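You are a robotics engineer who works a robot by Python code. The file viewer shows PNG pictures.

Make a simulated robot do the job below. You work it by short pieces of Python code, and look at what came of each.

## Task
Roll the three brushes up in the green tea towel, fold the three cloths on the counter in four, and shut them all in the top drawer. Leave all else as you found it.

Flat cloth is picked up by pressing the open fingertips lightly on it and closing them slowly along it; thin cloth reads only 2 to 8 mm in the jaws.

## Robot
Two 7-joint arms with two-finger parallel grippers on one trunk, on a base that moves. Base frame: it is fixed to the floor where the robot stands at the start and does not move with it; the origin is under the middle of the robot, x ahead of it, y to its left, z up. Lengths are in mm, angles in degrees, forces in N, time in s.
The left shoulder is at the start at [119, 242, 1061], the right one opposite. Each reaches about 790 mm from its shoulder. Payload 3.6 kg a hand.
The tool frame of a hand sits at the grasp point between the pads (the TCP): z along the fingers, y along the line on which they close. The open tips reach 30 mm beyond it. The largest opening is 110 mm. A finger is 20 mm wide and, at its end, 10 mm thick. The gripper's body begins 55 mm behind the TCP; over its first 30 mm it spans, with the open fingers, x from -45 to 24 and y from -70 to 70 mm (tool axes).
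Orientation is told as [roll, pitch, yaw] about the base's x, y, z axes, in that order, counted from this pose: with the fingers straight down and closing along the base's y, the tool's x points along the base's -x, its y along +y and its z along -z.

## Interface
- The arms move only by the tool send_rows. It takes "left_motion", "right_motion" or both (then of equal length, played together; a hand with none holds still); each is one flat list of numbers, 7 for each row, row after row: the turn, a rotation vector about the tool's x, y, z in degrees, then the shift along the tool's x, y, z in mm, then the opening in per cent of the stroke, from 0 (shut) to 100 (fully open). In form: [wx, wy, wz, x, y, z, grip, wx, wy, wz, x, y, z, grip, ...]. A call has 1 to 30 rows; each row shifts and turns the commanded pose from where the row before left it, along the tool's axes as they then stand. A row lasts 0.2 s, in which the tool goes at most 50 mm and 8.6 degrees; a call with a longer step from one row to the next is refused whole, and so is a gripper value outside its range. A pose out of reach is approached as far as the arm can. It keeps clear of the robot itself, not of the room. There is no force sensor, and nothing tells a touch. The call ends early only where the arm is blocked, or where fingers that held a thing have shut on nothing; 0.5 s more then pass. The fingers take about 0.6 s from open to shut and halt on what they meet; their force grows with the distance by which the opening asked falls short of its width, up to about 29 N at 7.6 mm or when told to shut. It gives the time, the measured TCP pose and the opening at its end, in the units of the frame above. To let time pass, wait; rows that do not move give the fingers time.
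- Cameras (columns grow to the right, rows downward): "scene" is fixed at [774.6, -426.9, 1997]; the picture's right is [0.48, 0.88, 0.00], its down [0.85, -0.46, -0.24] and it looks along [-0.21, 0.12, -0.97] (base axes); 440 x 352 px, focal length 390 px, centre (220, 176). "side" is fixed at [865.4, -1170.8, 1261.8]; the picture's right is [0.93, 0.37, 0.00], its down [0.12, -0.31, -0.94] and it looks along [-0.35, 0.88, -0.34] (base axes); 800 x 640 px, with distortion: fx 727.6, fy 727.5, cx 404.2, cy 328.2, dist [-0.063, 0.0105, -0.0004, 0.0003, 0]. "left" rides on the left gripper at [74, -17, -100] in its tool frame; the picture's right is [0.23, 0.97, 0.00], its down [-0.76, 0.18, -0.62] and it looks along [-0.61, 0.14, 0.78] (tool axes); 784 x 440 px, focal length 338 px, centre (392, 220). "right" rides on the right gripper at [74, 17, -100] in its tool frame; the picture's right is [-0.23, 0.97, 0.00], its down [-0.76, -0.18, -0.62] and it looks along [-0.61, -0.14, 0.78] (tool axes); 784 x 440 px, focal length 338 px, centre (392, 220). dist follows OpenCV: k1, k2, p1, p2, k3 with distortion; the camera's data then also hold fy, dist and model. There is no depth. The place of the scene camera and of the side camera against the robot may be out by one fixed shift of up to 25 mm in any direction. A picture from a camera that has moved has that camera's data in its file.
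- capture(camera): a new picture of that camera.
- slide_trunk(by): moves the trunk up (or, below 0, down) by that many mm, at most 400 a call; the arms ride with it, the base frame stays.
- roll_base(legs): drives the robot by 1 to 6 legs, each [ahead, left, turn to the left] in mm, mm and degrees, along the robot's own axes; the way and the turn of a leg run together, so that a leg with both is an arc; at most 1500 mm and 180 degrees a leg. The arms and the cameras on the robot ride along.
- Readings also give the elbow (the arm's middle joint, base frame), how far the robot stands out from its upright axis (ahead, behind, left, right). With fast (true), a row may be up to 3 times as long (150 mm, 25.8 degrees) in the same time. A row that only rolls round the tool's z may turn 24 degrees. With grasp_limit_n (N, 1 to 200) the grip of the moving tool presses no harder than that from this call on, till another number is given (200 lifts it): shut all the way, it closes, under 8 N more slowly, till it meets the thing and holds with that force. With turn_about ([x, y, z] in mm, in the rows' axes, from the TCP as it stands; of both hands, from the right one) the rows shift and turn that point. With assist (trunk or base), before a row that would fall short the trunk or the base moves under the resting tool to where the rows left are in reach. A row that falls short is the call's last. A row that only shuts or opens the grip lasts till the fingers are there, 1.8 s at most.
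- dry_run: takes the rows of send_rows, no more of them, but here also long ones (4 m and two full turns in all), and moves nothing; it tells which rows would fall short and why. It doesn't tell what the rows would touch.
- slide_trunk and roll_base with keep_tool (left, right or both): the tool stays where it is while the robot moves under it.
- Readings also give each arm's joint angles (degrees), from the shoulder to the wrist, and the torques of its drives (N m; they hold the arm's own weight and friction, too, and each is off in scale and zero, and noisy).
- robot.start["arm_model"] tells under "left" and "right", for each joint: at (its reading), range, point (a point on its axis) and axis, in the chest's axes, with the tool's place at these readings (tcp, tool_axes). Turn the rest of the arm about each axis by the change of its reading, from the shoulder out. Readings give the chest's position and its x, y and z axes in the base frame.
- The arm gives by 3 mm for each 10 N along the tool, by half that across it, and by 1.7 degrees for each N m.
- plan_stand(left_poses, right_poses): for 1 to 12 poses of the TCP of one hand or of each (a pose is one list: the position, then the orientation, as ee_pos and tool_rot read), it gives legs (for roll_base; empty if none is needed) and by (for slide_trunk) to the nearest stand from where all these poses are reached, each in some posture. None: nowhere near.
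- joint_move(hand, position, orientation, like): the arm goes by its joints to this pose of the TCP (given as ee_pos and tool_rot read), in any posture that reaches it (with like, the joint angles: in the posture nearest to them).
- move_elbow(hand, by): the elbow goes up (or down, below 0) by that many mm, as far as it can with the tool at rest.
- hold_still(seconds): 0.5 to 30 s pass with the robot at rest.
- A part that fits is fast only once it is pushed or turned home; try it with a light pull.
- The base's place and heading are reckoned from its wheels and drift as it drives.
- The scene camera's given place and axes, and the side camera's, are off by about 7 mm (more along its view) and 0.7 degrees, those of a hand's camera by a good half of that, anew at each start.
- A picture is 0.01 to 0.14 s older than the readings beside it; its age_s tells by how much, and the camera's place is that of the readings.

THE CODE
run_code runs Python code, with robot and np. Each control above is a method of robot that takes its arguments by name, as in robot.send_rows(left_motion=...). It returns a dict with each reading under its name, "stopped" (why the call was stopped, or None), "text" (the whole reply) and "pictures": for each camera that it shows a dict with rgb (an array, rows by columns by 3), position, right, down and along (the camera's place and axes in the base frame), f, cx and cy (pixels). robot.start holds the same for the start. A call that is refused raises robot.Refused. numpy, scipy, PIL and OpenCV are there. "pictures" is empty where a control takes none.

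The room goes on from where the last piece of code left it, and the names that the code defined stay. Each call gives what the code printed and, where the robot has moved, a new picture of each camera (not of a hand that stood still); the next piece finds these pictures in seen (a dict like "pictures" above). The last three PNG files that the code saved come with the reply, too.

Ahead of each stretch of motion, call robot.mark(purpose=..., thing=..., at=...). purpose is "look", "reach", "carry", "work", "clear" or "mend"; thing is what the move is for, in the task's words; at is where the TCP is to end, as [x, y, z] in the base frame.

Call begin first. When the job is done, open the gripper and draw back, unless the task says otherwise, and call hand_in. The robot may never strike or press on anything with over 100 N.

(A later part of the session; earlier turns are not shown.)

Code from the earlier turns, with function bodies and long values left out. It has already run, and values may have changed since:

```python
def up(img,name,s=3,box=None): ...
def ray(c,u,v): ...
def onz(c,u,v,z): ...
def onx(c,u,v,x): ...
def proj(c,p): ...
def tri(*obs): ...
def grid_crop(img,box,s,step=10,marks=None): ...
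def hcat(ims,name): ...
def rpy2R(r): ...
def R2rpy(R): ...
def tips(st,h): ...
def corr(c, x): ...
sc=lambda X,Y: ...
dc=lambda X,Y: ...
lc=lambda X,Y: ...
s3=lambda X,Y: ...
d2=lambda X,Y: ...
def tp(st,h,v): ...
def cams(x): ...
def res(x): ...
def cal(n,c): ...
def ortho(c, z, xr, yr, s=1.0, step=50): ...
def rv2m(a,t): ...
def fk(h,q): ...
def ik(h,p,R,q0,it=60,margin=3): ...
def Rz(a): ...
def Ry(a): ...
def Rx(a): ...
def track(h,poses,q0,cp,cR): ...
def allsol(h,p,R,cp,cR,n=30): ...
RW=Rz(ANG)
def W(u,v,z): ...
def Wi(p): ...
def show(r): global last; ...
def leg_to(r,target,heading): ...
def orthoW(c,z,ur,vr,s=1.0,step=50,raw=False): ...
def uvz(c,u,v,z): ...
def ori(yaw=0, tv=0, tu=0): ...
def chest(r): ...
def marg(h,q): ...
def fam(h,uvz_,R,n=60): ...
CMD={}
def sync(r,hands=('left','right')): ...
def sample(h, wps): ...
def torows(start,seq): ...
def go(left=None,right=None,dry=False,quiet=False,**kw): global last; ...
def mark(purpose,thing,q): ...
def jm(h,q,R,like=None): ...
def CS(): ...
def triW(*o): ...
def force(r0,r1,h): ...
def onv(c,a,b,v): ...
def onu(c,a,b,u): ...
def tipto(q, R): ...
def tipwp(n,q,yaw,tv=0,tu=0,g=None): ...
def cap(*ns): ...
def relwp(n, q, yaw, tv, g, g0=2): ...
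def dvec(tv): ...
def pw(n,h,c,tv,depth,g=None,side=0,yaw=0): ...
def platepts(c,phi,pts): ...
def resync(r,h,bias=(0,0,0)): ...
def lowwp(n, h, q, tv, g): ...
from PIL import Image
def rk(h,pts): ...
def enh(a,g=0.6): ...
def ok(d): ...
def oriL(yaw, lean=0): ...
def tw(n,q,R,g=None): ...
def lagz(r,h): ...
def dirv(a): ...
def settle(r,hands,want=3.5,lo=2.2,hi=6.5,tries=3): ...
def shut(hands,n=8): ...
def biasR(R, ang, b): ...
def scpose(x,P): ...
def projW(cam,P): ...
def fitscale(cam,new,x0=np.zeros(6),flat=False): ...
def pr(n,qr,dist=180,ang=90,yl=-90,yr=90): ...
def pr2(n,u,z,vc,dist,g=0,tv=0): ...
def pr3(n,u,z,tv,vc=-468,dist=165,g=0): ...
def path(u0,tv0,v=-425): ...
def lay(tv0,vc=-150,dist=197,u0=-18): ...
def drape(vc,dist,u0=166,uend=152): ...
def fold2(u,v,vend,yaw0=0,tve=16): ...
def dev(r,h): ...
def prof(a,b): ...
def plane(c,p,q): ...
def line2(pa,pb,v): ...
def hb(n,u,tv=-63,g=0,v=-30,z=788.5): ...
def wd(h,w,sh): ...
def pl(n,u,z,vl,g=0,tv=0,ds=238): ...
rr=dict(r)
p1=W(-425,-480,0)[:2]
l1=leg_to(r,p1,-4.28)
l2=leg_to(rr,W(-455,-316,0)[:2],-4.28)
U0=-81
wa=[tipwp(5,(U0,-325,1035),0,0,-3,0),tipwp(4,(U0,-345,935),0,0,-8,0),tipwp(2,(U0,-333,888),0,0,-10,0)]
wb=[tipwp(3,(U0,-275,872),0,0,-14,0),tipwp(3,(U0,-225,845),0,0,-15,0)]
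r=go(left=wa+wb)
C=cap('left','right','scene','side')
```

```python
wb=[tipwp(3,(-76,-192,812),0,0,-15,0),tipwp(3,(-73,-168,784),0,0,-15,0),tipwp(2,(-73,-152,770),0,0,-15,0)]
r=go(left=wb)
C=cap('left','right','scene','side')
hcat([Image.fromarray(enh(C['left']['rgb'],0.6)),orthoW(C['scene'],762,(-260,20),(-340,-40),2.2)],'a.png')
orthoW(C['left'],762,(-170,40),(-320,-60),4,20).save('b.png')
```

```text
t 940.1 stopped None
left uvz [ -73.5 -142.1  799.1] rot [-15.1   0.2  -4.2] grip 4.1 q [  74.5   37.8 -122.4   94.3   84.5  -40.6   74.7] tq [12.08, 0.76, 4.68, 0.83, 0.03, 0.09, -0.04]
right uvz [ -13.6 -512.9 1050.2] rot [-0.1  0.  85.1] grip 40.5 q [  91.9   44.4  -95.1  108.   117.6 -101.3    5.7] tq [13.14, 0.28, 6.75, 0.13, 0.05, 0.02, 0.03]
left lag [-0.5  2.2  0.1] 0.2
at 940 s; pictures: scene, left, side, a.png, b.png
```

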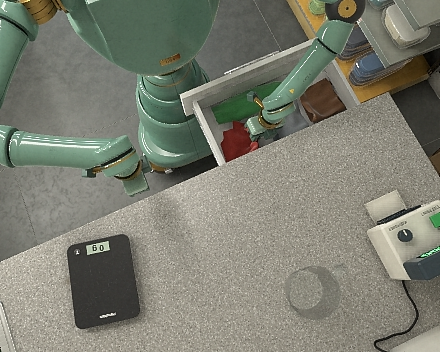

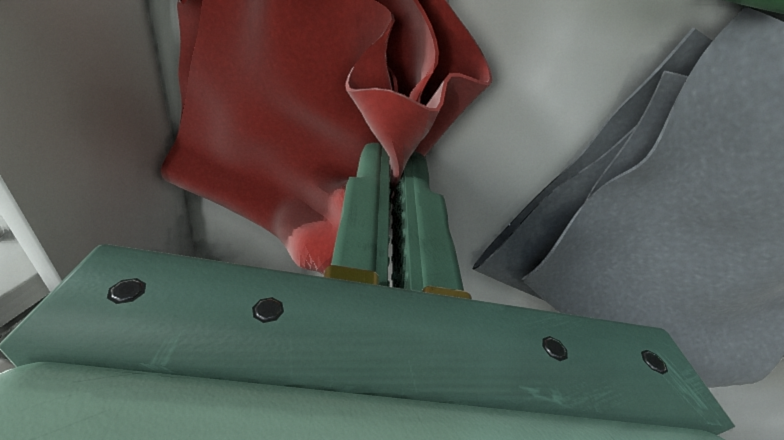

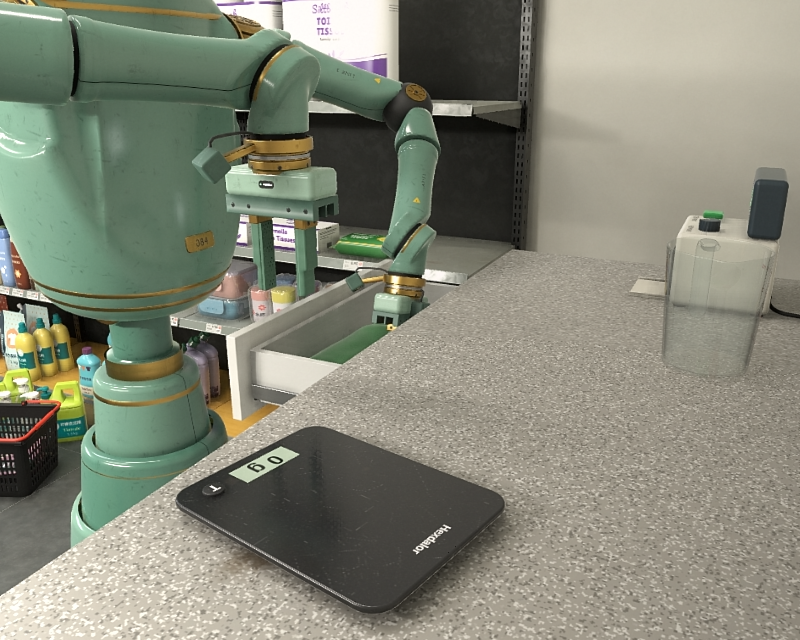

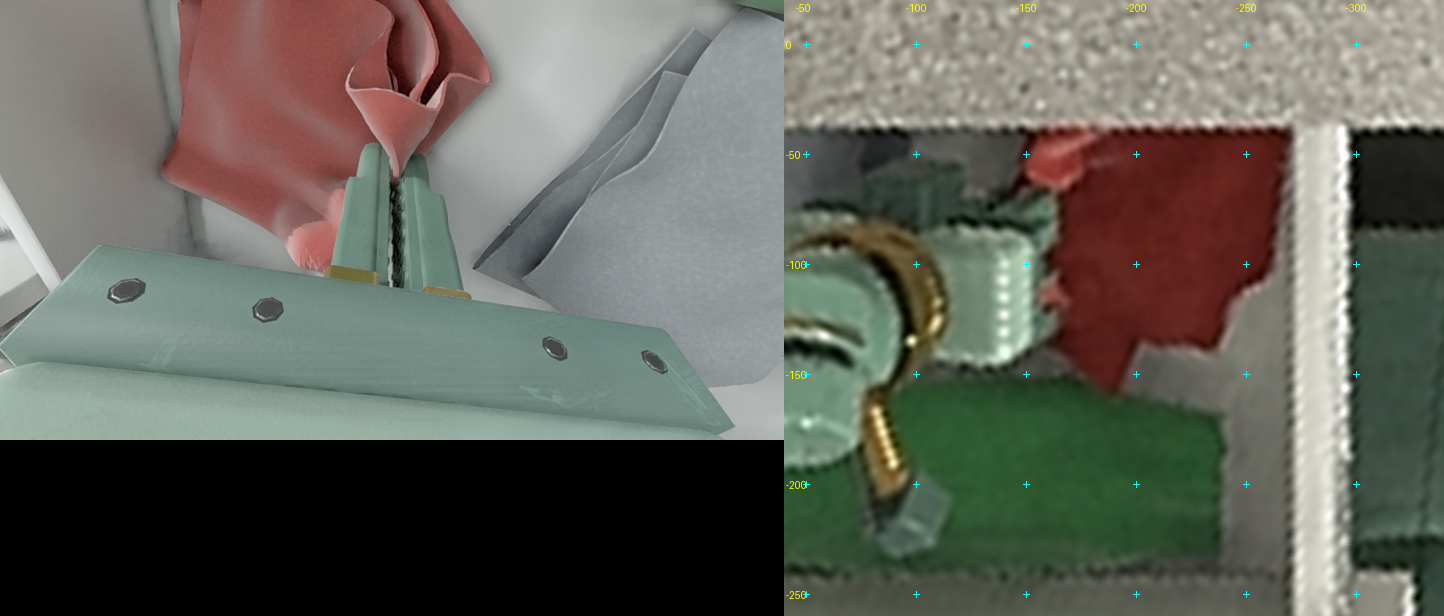

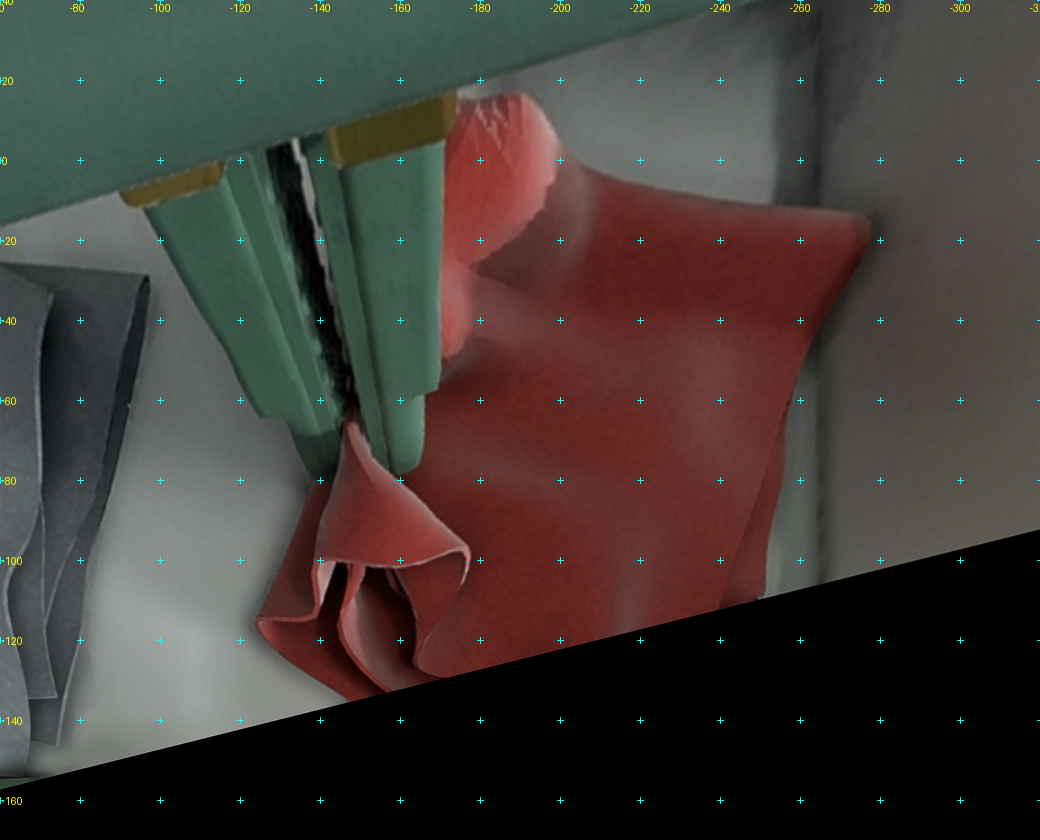

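```python
r=go(left=[tipwp(4,(-70,-122,768),0,0,-12,0)])
C=cap('left','scene')
hcat([Image.fromarray(enh(C['left']['rgb'],0.6)),orthoW(C['scene'],762,(-260,20),(-340,-40),2.2)],'a.png')
orthoW(dict(C['left'],rgb=enh(C['left']['rgb'],0.6)),762,(-170,40),(-320,-60),4,20).save('b.png')
```

```text
t 941.4 stopped None
left uvz [ -70.3 -113.7  797.5] rot [-12.    0.1  -4.4] grip 4.1 q [  75.3   39.9 -123.3   93.9   85.   -42.6   73.2] tq [10.78, 1.35, 4.22, 0.34, 0.13, -0.05, -0.15]
right uvz [ -13.7 -512.8 1050.1] rot [-0.1  0.  85.1] grip 40.5 q [  91.9   44.4  -95.1  108.   117.6 -101.3    5.7] tq [13.41, 0.32, 6.82, 0.21, 0.04, -0.05, 0.01]
left lag [-0.3  2.1  0.2] 0.2
at 941 s; pictures: scene, left, side, a.png, b.png
```

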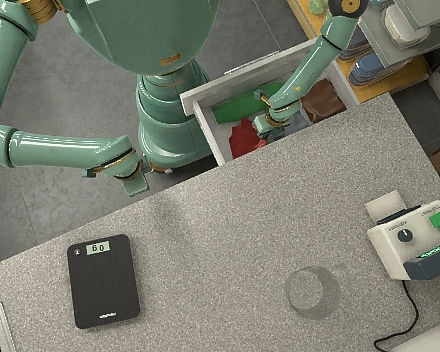

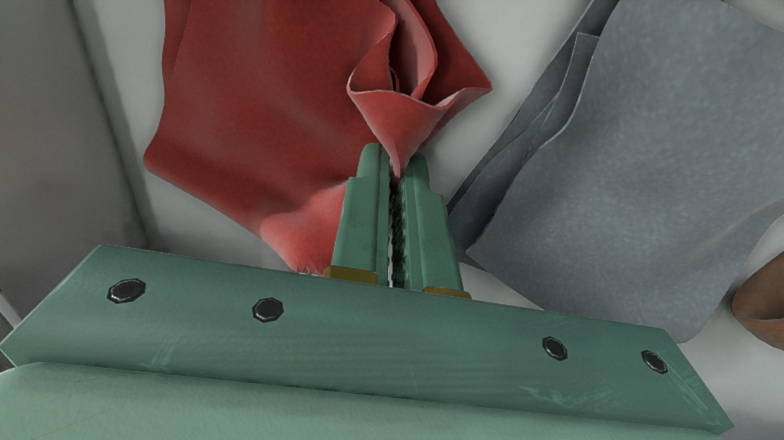

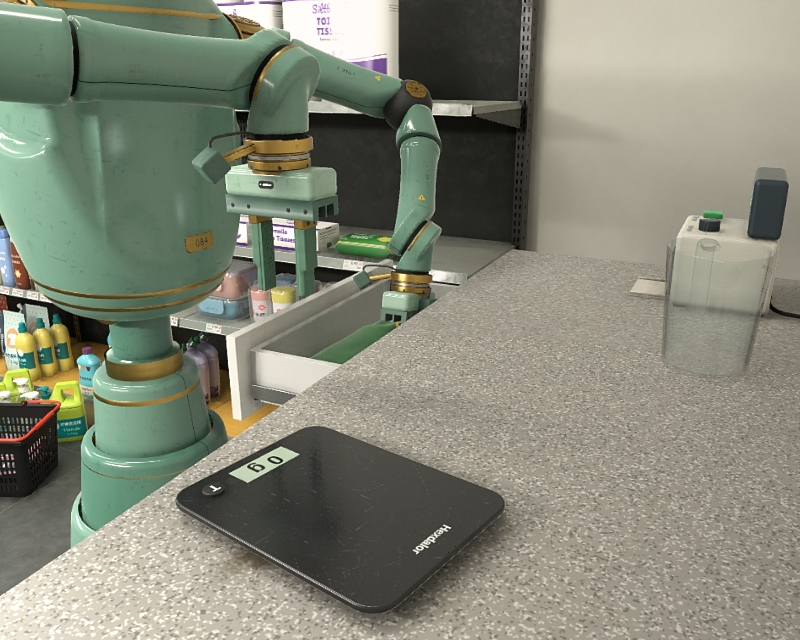

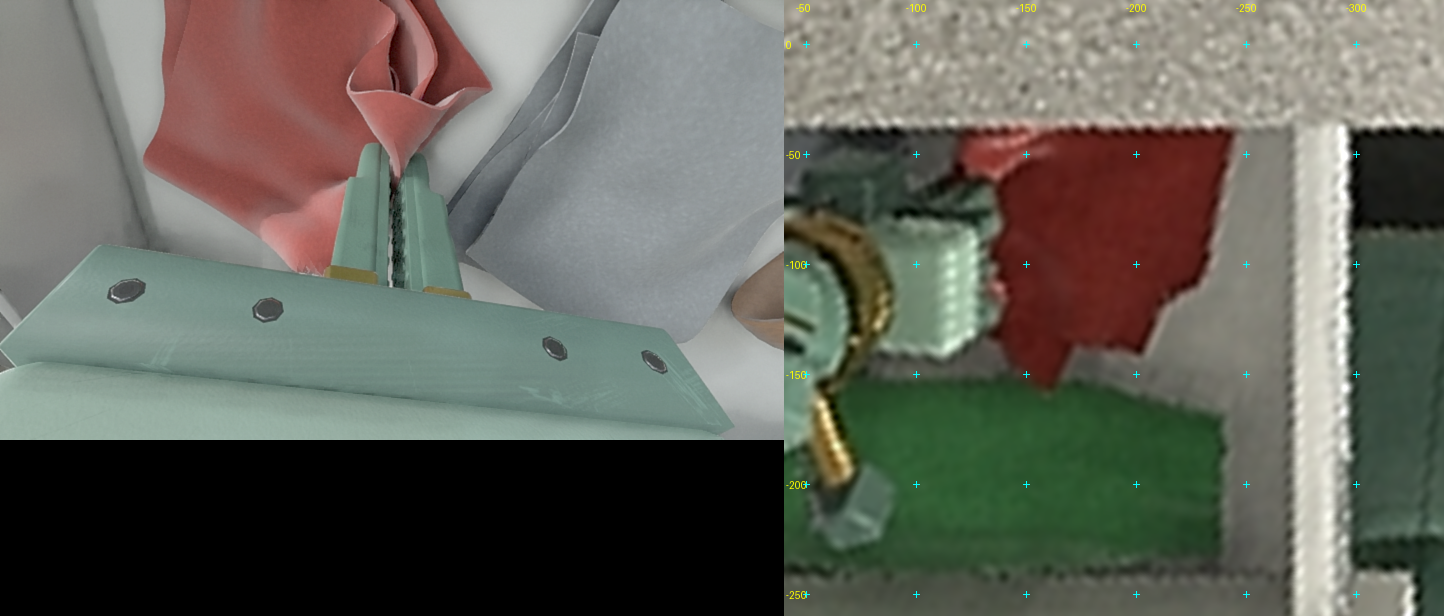

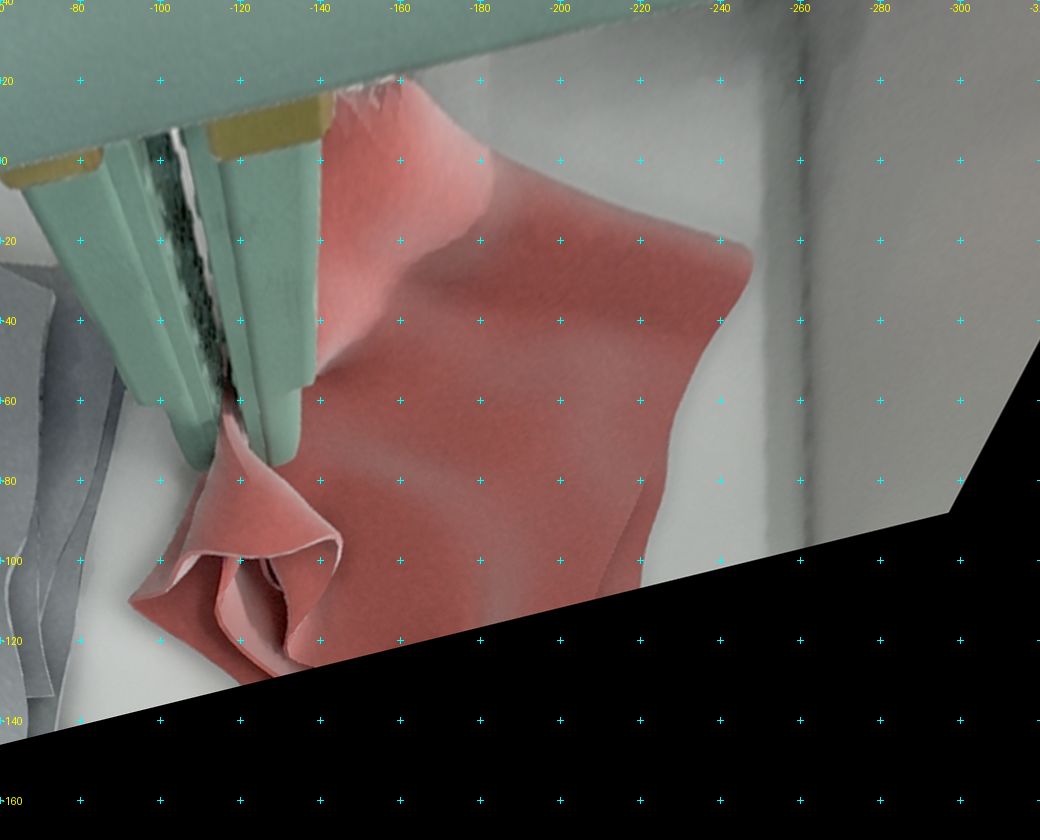

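```python
mark('clear','red cloth',(-95,-150,900))
r=go(left=[tipwp(4,(-70,-95,771),0,0,-4,26),tipwp(2,(-72,-88,800),0,0,0,34),tipwp(5,(-112,-150,865),0,0,0,30)])
C=cap('left','scene','side')
hcat([Image.fromarray(enh(C['left']['rgb'],0.6)),orthoW(C['scene'],762,(-260,20),(-340,-40),2.2)],'a.png')
orthoW(dict(C['left'],rgb=enh(C['left']['rgb'],0.6)),762,(-200,40),(-300,-40),4,20).save('b.png')
```

```text
t 943.9 stopped None
left uvz [-112.8 -148.   894.8] rot [-0.2  0.  -4.2] grip 30.8 q [  89.6   36.6 -125.8  117.1   85.1  -68.4  107.5] tq [11.18, 0.26, 5.26, 0.58, 0.13, 0.1, -0.14]
right uvz [ -13.6 -512.8 1050.2] rot [-0.1  0.  85.1] grip 40.5 q [  91.9   44.3  -95.1  108.   117.6 -101.3    5.7] tq [13.24, 0.88, 6.98, 0.44, 0.01, 0.04, 0.01]
left lag [-0.8  2.  -0.2] 0.2
at 944 s; pictures: scene, left, side, a.png, b.png
```

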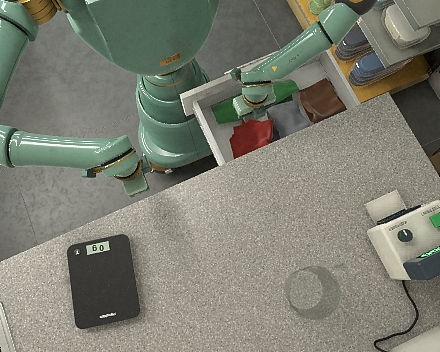

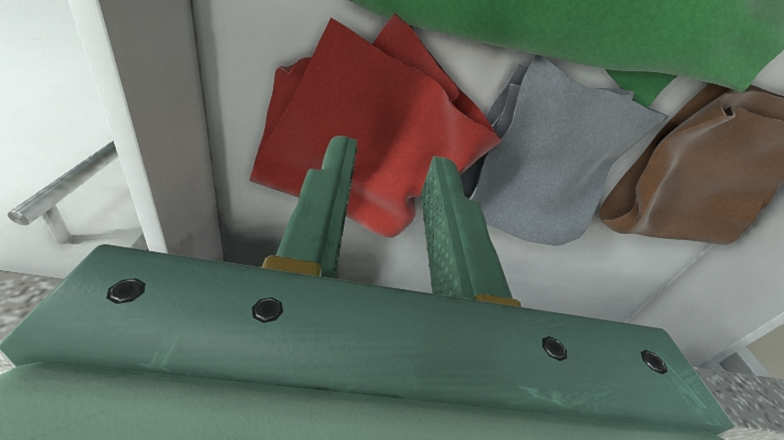

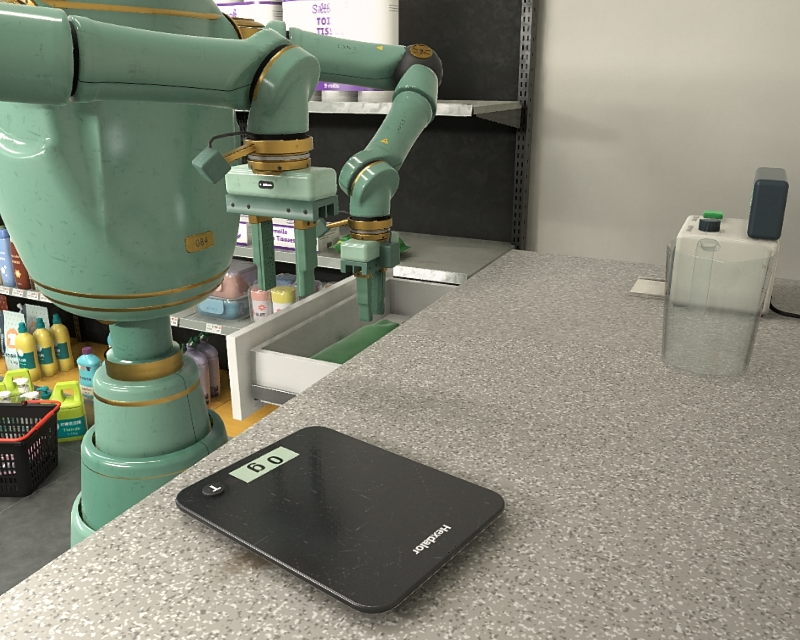

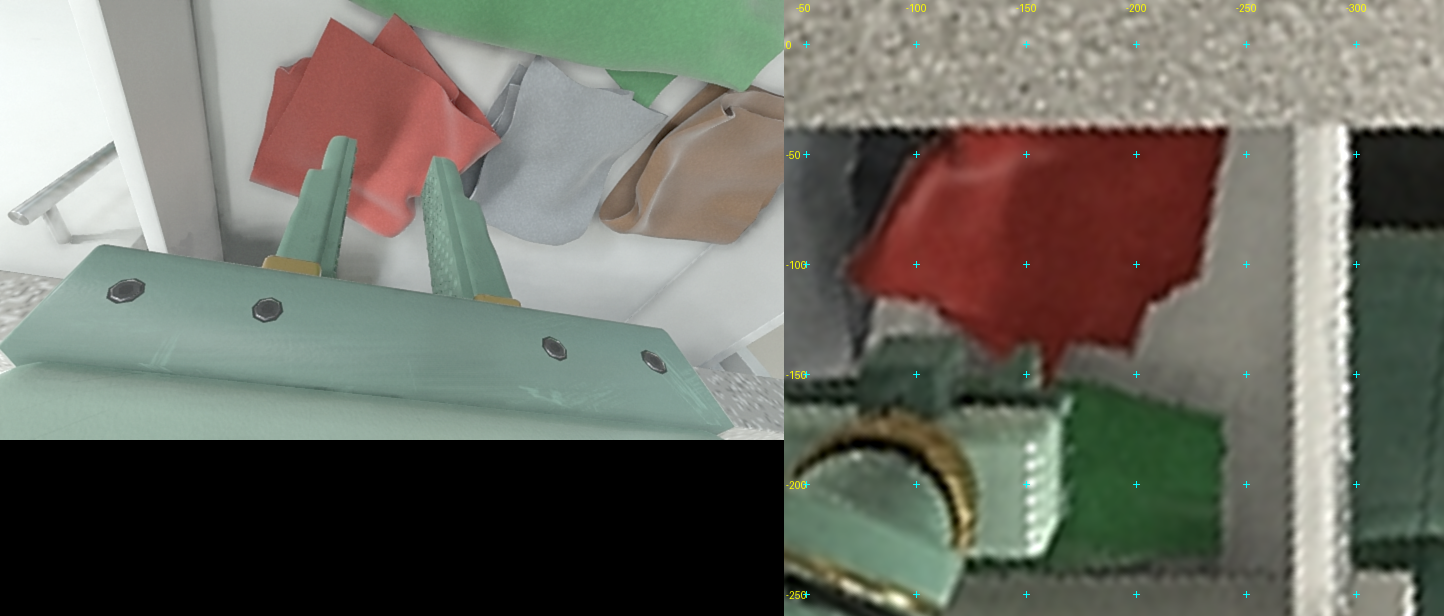

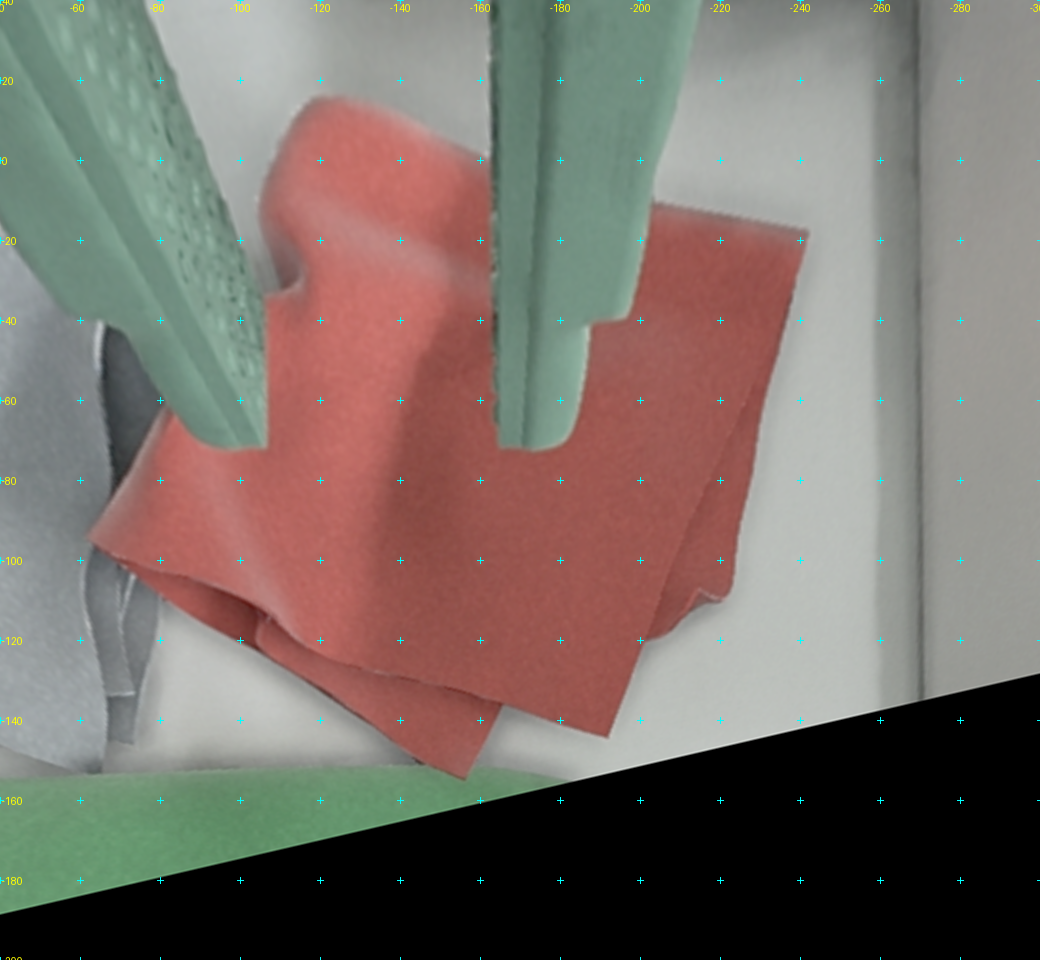

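```python
mark('reach','red cloth',(-100,-212,788))
RS=Rz(-20)@ori(0,0,-9)
print((RW.T@RS).round(2))
wl=[tw(4,(-101,-218,812),RS,0),tw(2,(-99,-224,776),RS,0)]
d=go(left=wl+[tw(2,(-99,-224,756),RS,0),tw(4,(-130,-212,756),RS,0)],dry=True)
if ok(d):
    r=go(left=wl)
    C=cap('left','scene','side','right')
    hcat([Image.fromarray(enh(C['left']['rgb'],0.6)),grid_crop(enh(C['side']['rgb'],0.7),(220,240,440,420),3,50)],'a.png')
    orthoW(dict(C['left'],rgb=enh(C['left']['rgb'],0.6)),758,(-180,0),(-290,-110),5,10).save('b.png')
```

```text
[[-0.9  0.3 -0.1]
 [ 0.3  0.9 -0.1]
 [ 0.  -0.2 -1. ]]
left rows 12 max turn 5.5 max step 25.9
every row is in reach
t 945.6 stopped None
left uvz [ -97.7 -217.8  805.1] rot [ -9.1   0.1 -24.4] grip 0.0 q [  74.4   25.  -121.2   95.1   83.7  -54.3   74.7] tq [11.95, 0.22, 5.29, 1.65, 0.01, 0.16, -0.11]
right uvz [ -13.6 -512.8 1050.2] rot [-0.1  0.  85.1] grip 40.5 q [  91.9   44.4  -95.1  108.   117.6 -101.3    5.7] tq [13.09, 0.98, 6.91, 0.36, 0.02, 0.02, 0.01]
left lag [-0.3  1.8 -0.5] 0.2
at 946 s; pictures: scene, left, side, a.png, b.png
```

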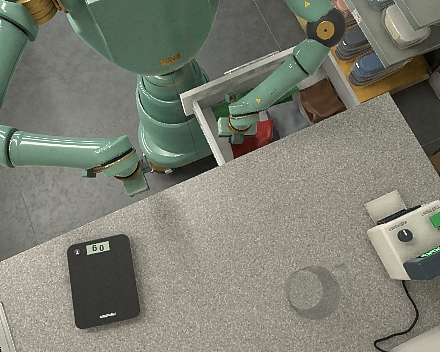

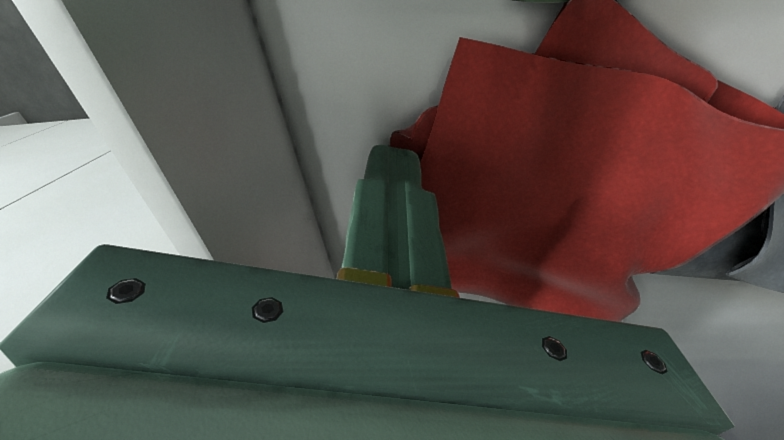

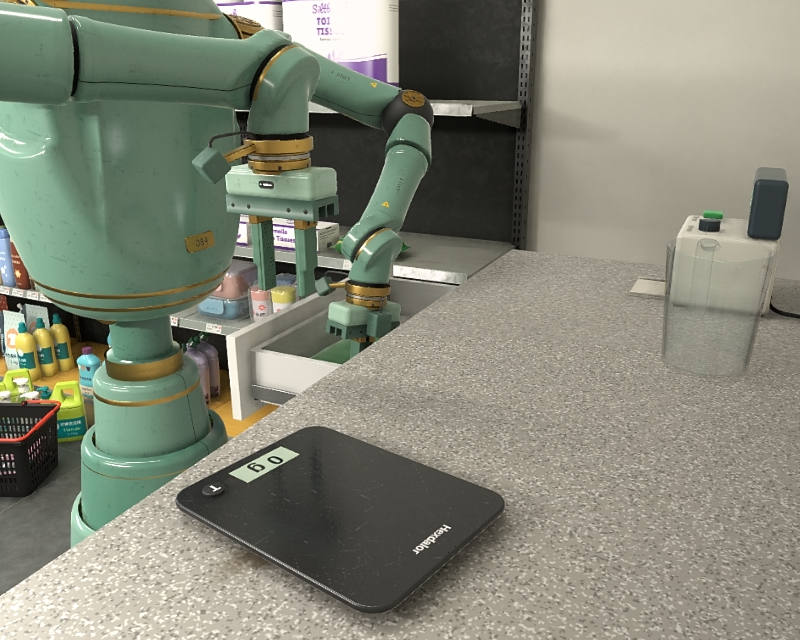

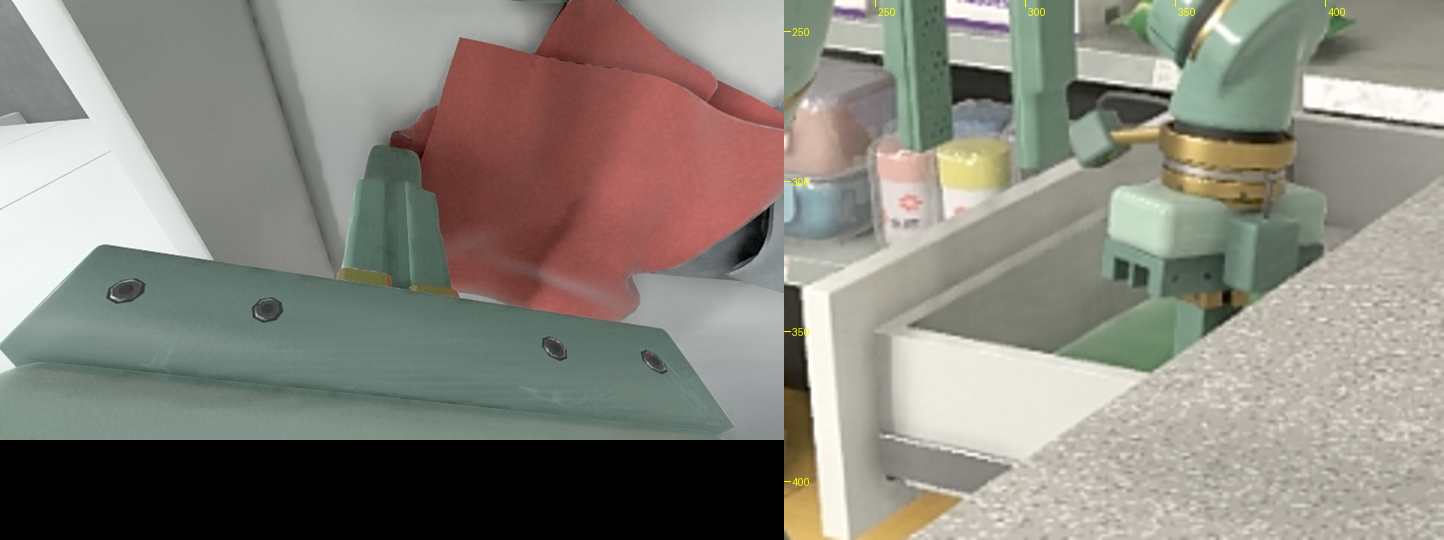

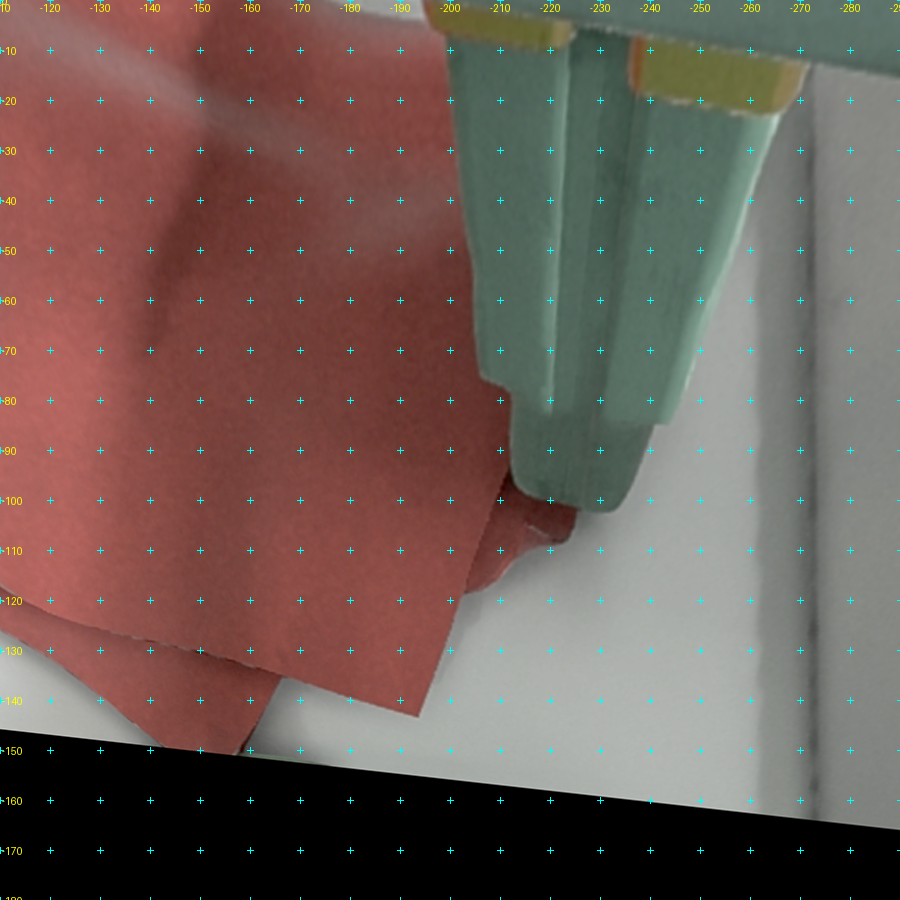

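```python
hcat([grid_crop(enh(C['left']['rgb'],0.45),(375,90,455,170),11,10),grid_crop(enh(C['right']['rgb'],0.6),(400,160,600,300),4,20)],'a.png')
```

```text
at 946 s; pictures: a.png
```

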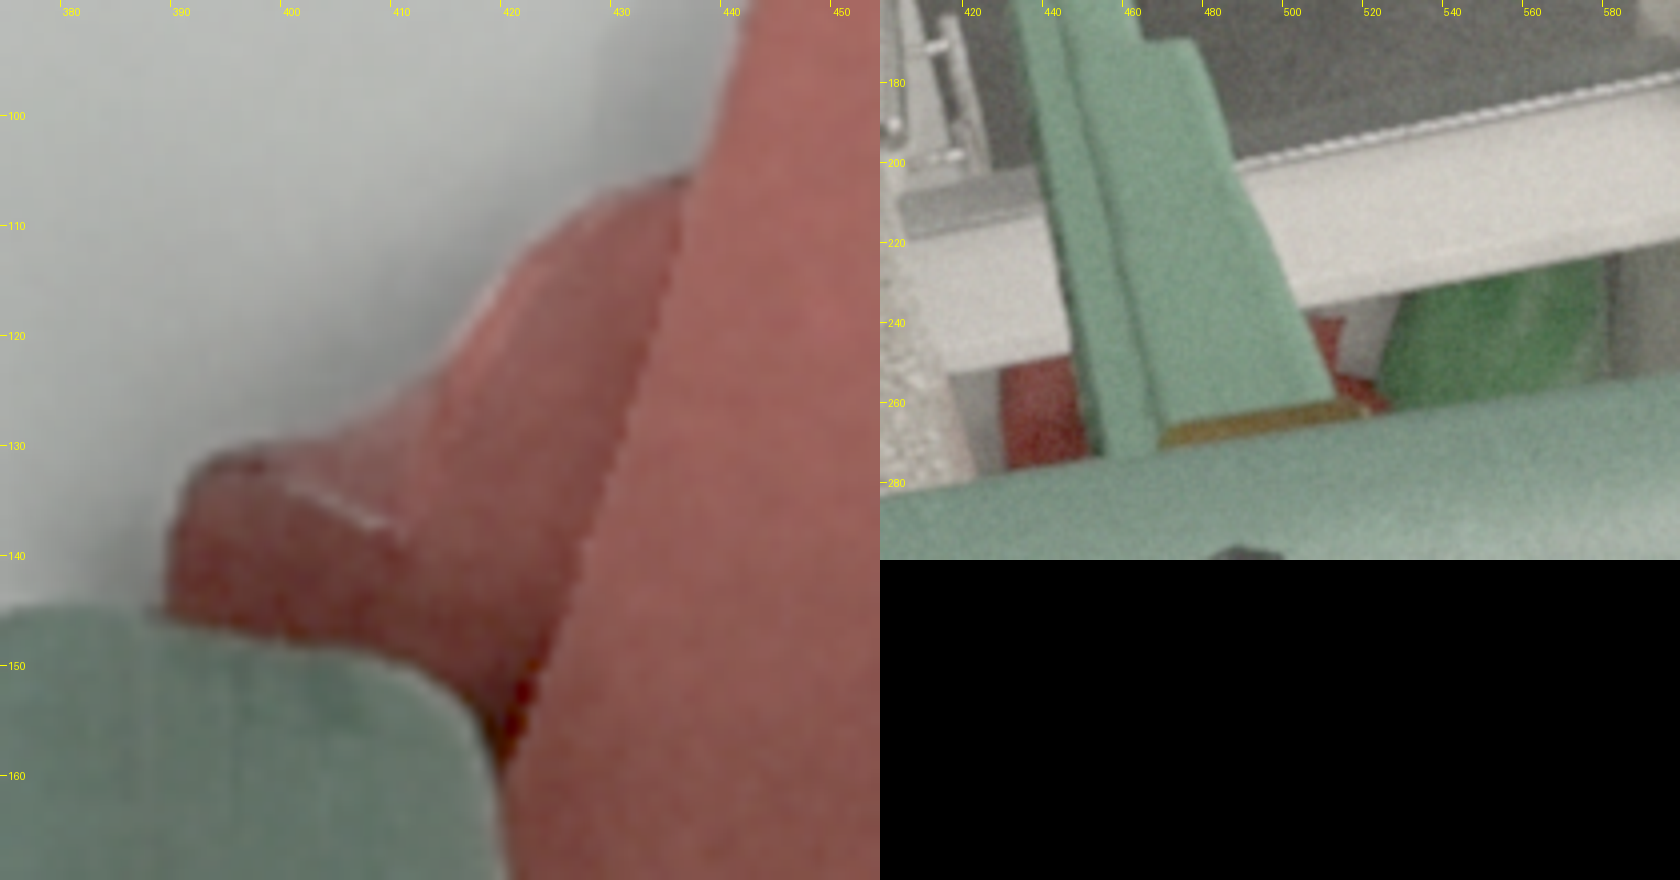

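```python
mark('work','red cloth',(-130,-206,787))
r=go(left=[tw(2,(-100,-224,760),RS,0),tw(1,(-100,-224,757.5),RS,0)],quiet=True)
for i in range(3):
    l=lagz(r,'left')
    if l>=1.0:break
    r=go(left=[(1,Wi(CMD['left'][0])+[0,0,-(1.8-max(l,0)) if l>0.3 else -2.2],None,None)],quiet=True)
p0=Wi(CMD['left'][0]);print(p0,lagz(r,'left'))
if lagz(r,'left')>=0.9:
    r=go(left=[(3,p0+[-17,7,0],None,None)])
C=cap('left','scene','side')
hcat([Image.fromarray(enh(C['left']['rgb'],0.6)),grid_crop(enh(C['side']['rgb'],0.7),(220,240,440,420),3,50)],'a.png')
orthoW(dict(C['left'],rgb=enh(C['left']['rgb'],0.6)),758,(-180,0),(-290,-110),5,10).save('b.png')
```

```text
left lag [0.3 1.5 0.8] 0.2
left lag [0.2 1.6 1.7] 0.1
[ -98.4 -219.6  786.1] 1.7000000000003863
t 947.7 stopped None
left uvz [-114.1 -211.5  787.9] rot [ -9.1  -0.1 -24.4] grip 0.0 q [  71.6   25.9 -121.8   95.7   78.8  -53.    76.7] tq [8.46, 0.93, 3.02, 1.57, 0.2, -0.18, -0.06]
right uvz [ -13.8 -513.  1050.2] rot [-0.1  0.  85.1] grip 40.5 q [  91.9   44.4  -95.1  108.   117.6 -101.3    5.7] tq [13.77, 0.64, 6.86, 0.41, 0.04, 0.01, 0.04]
left lag [1.3 1.1 1.8] 0.2
at 948 s; pictures: scene, left, side, a.png, b.png
```

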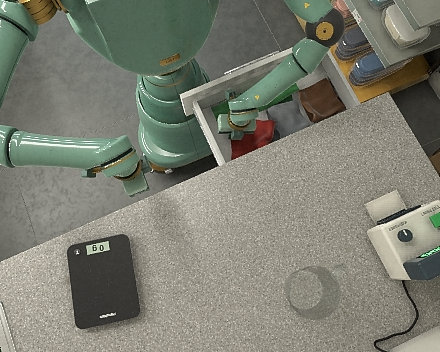

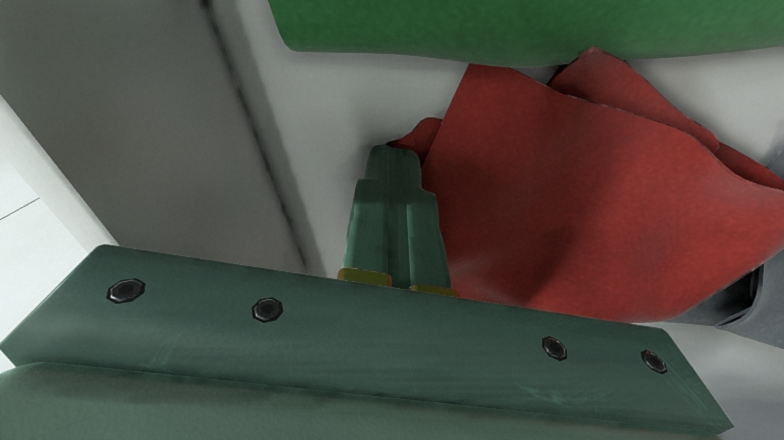

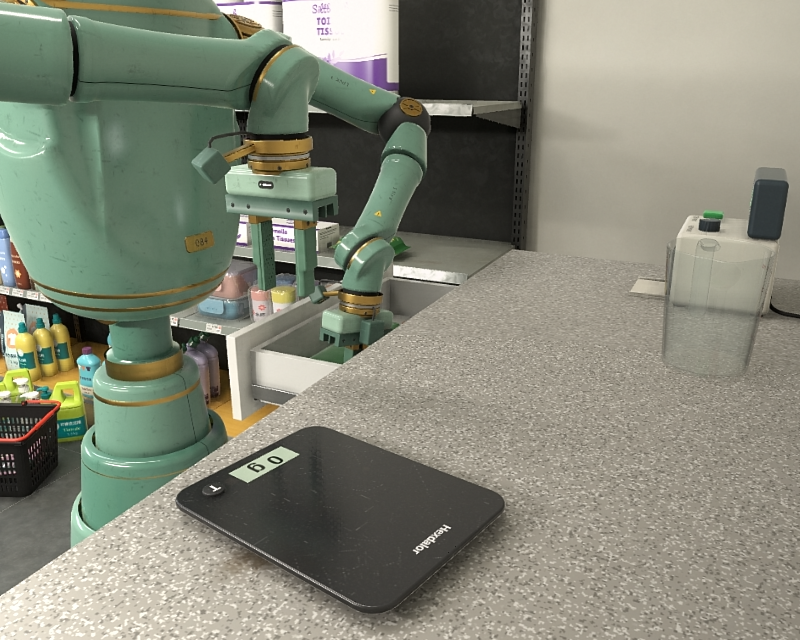

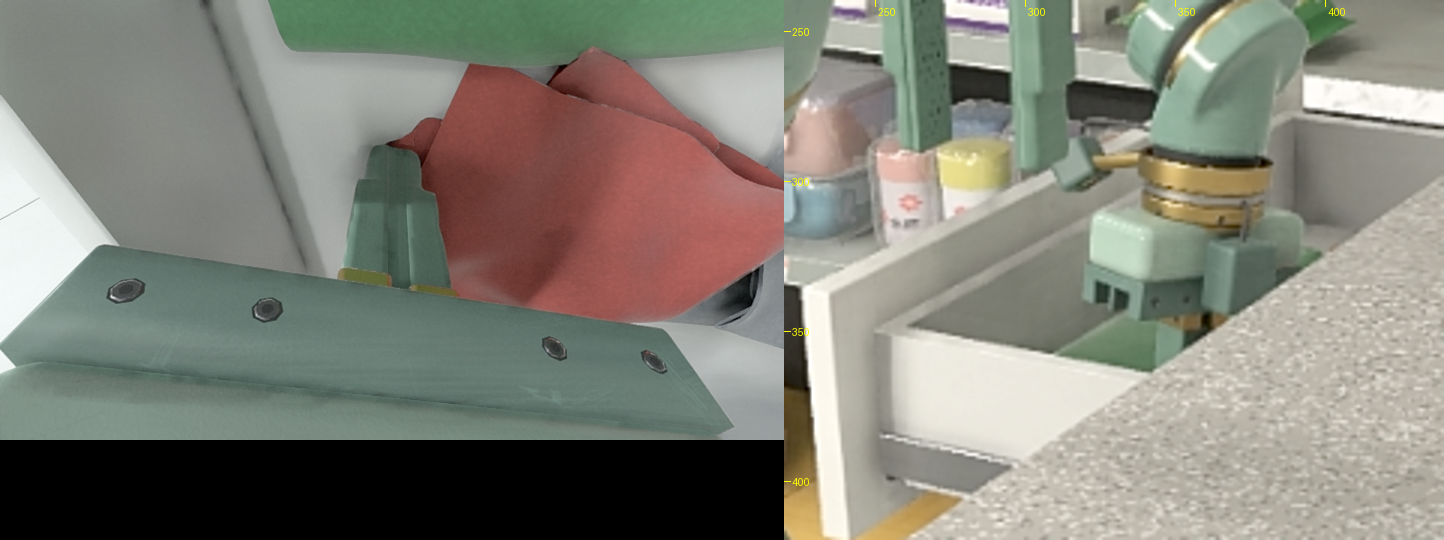

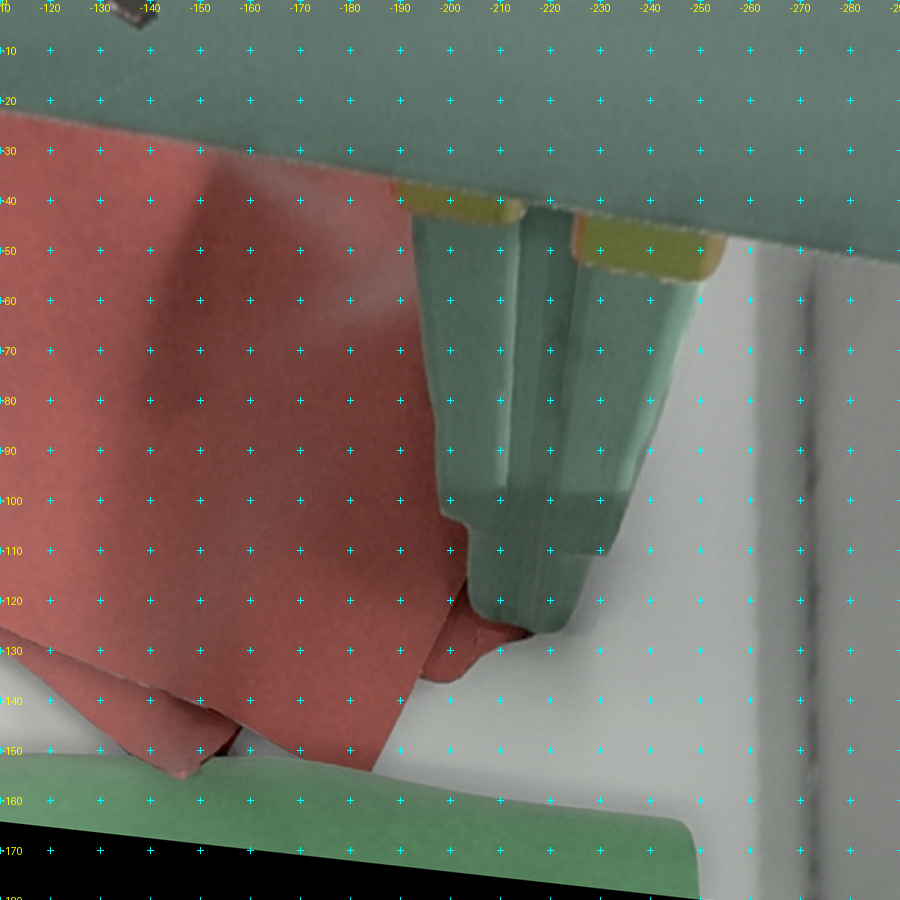

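```python
p0=Wi(CMD['left'][0])
r=go(left=[(3,p0+[6,13,0.3],None,None)])
C=cap('left','scene')
hcat([Image.fromarray(enh(C['left']['rgb'],0.6)),orthoW(C['scene'],762,(-260,20),(-340,-40),2.2)],'a.png')
orthoW(dict(C['left'],rgb=enh(C['left']['rgb'],0.6)),758,(-180,0),(-260,-30),5,10).save('b.png')
```

```text
t 948.7 stopped None
left uvz [-110.2 -198.2  787.9] rot [ -9.1   0.1 -24.4] grip 0.0 q [  71.9   27.7 -121.8   95.6   79.7  -52.3   74. ] tq [10.84, 1.17, 3.8, 0.65, 0.02, -0.16, -0.13]
right uvz [ -13.8 -512.9 1050.2] rot [-0.1  0.  85.1] grip 40.5 q [  91.9   44.4  -95.1  108.   117.6 -101.3    5.7] tq [13.65, 0.62, 7.04, 0.17, 0.02, -0.01, 0.01]
left lag [-0.8  1.4  1.5] 0.2
at 949 s; pictures: scene, left, side, a.png, b.png
```

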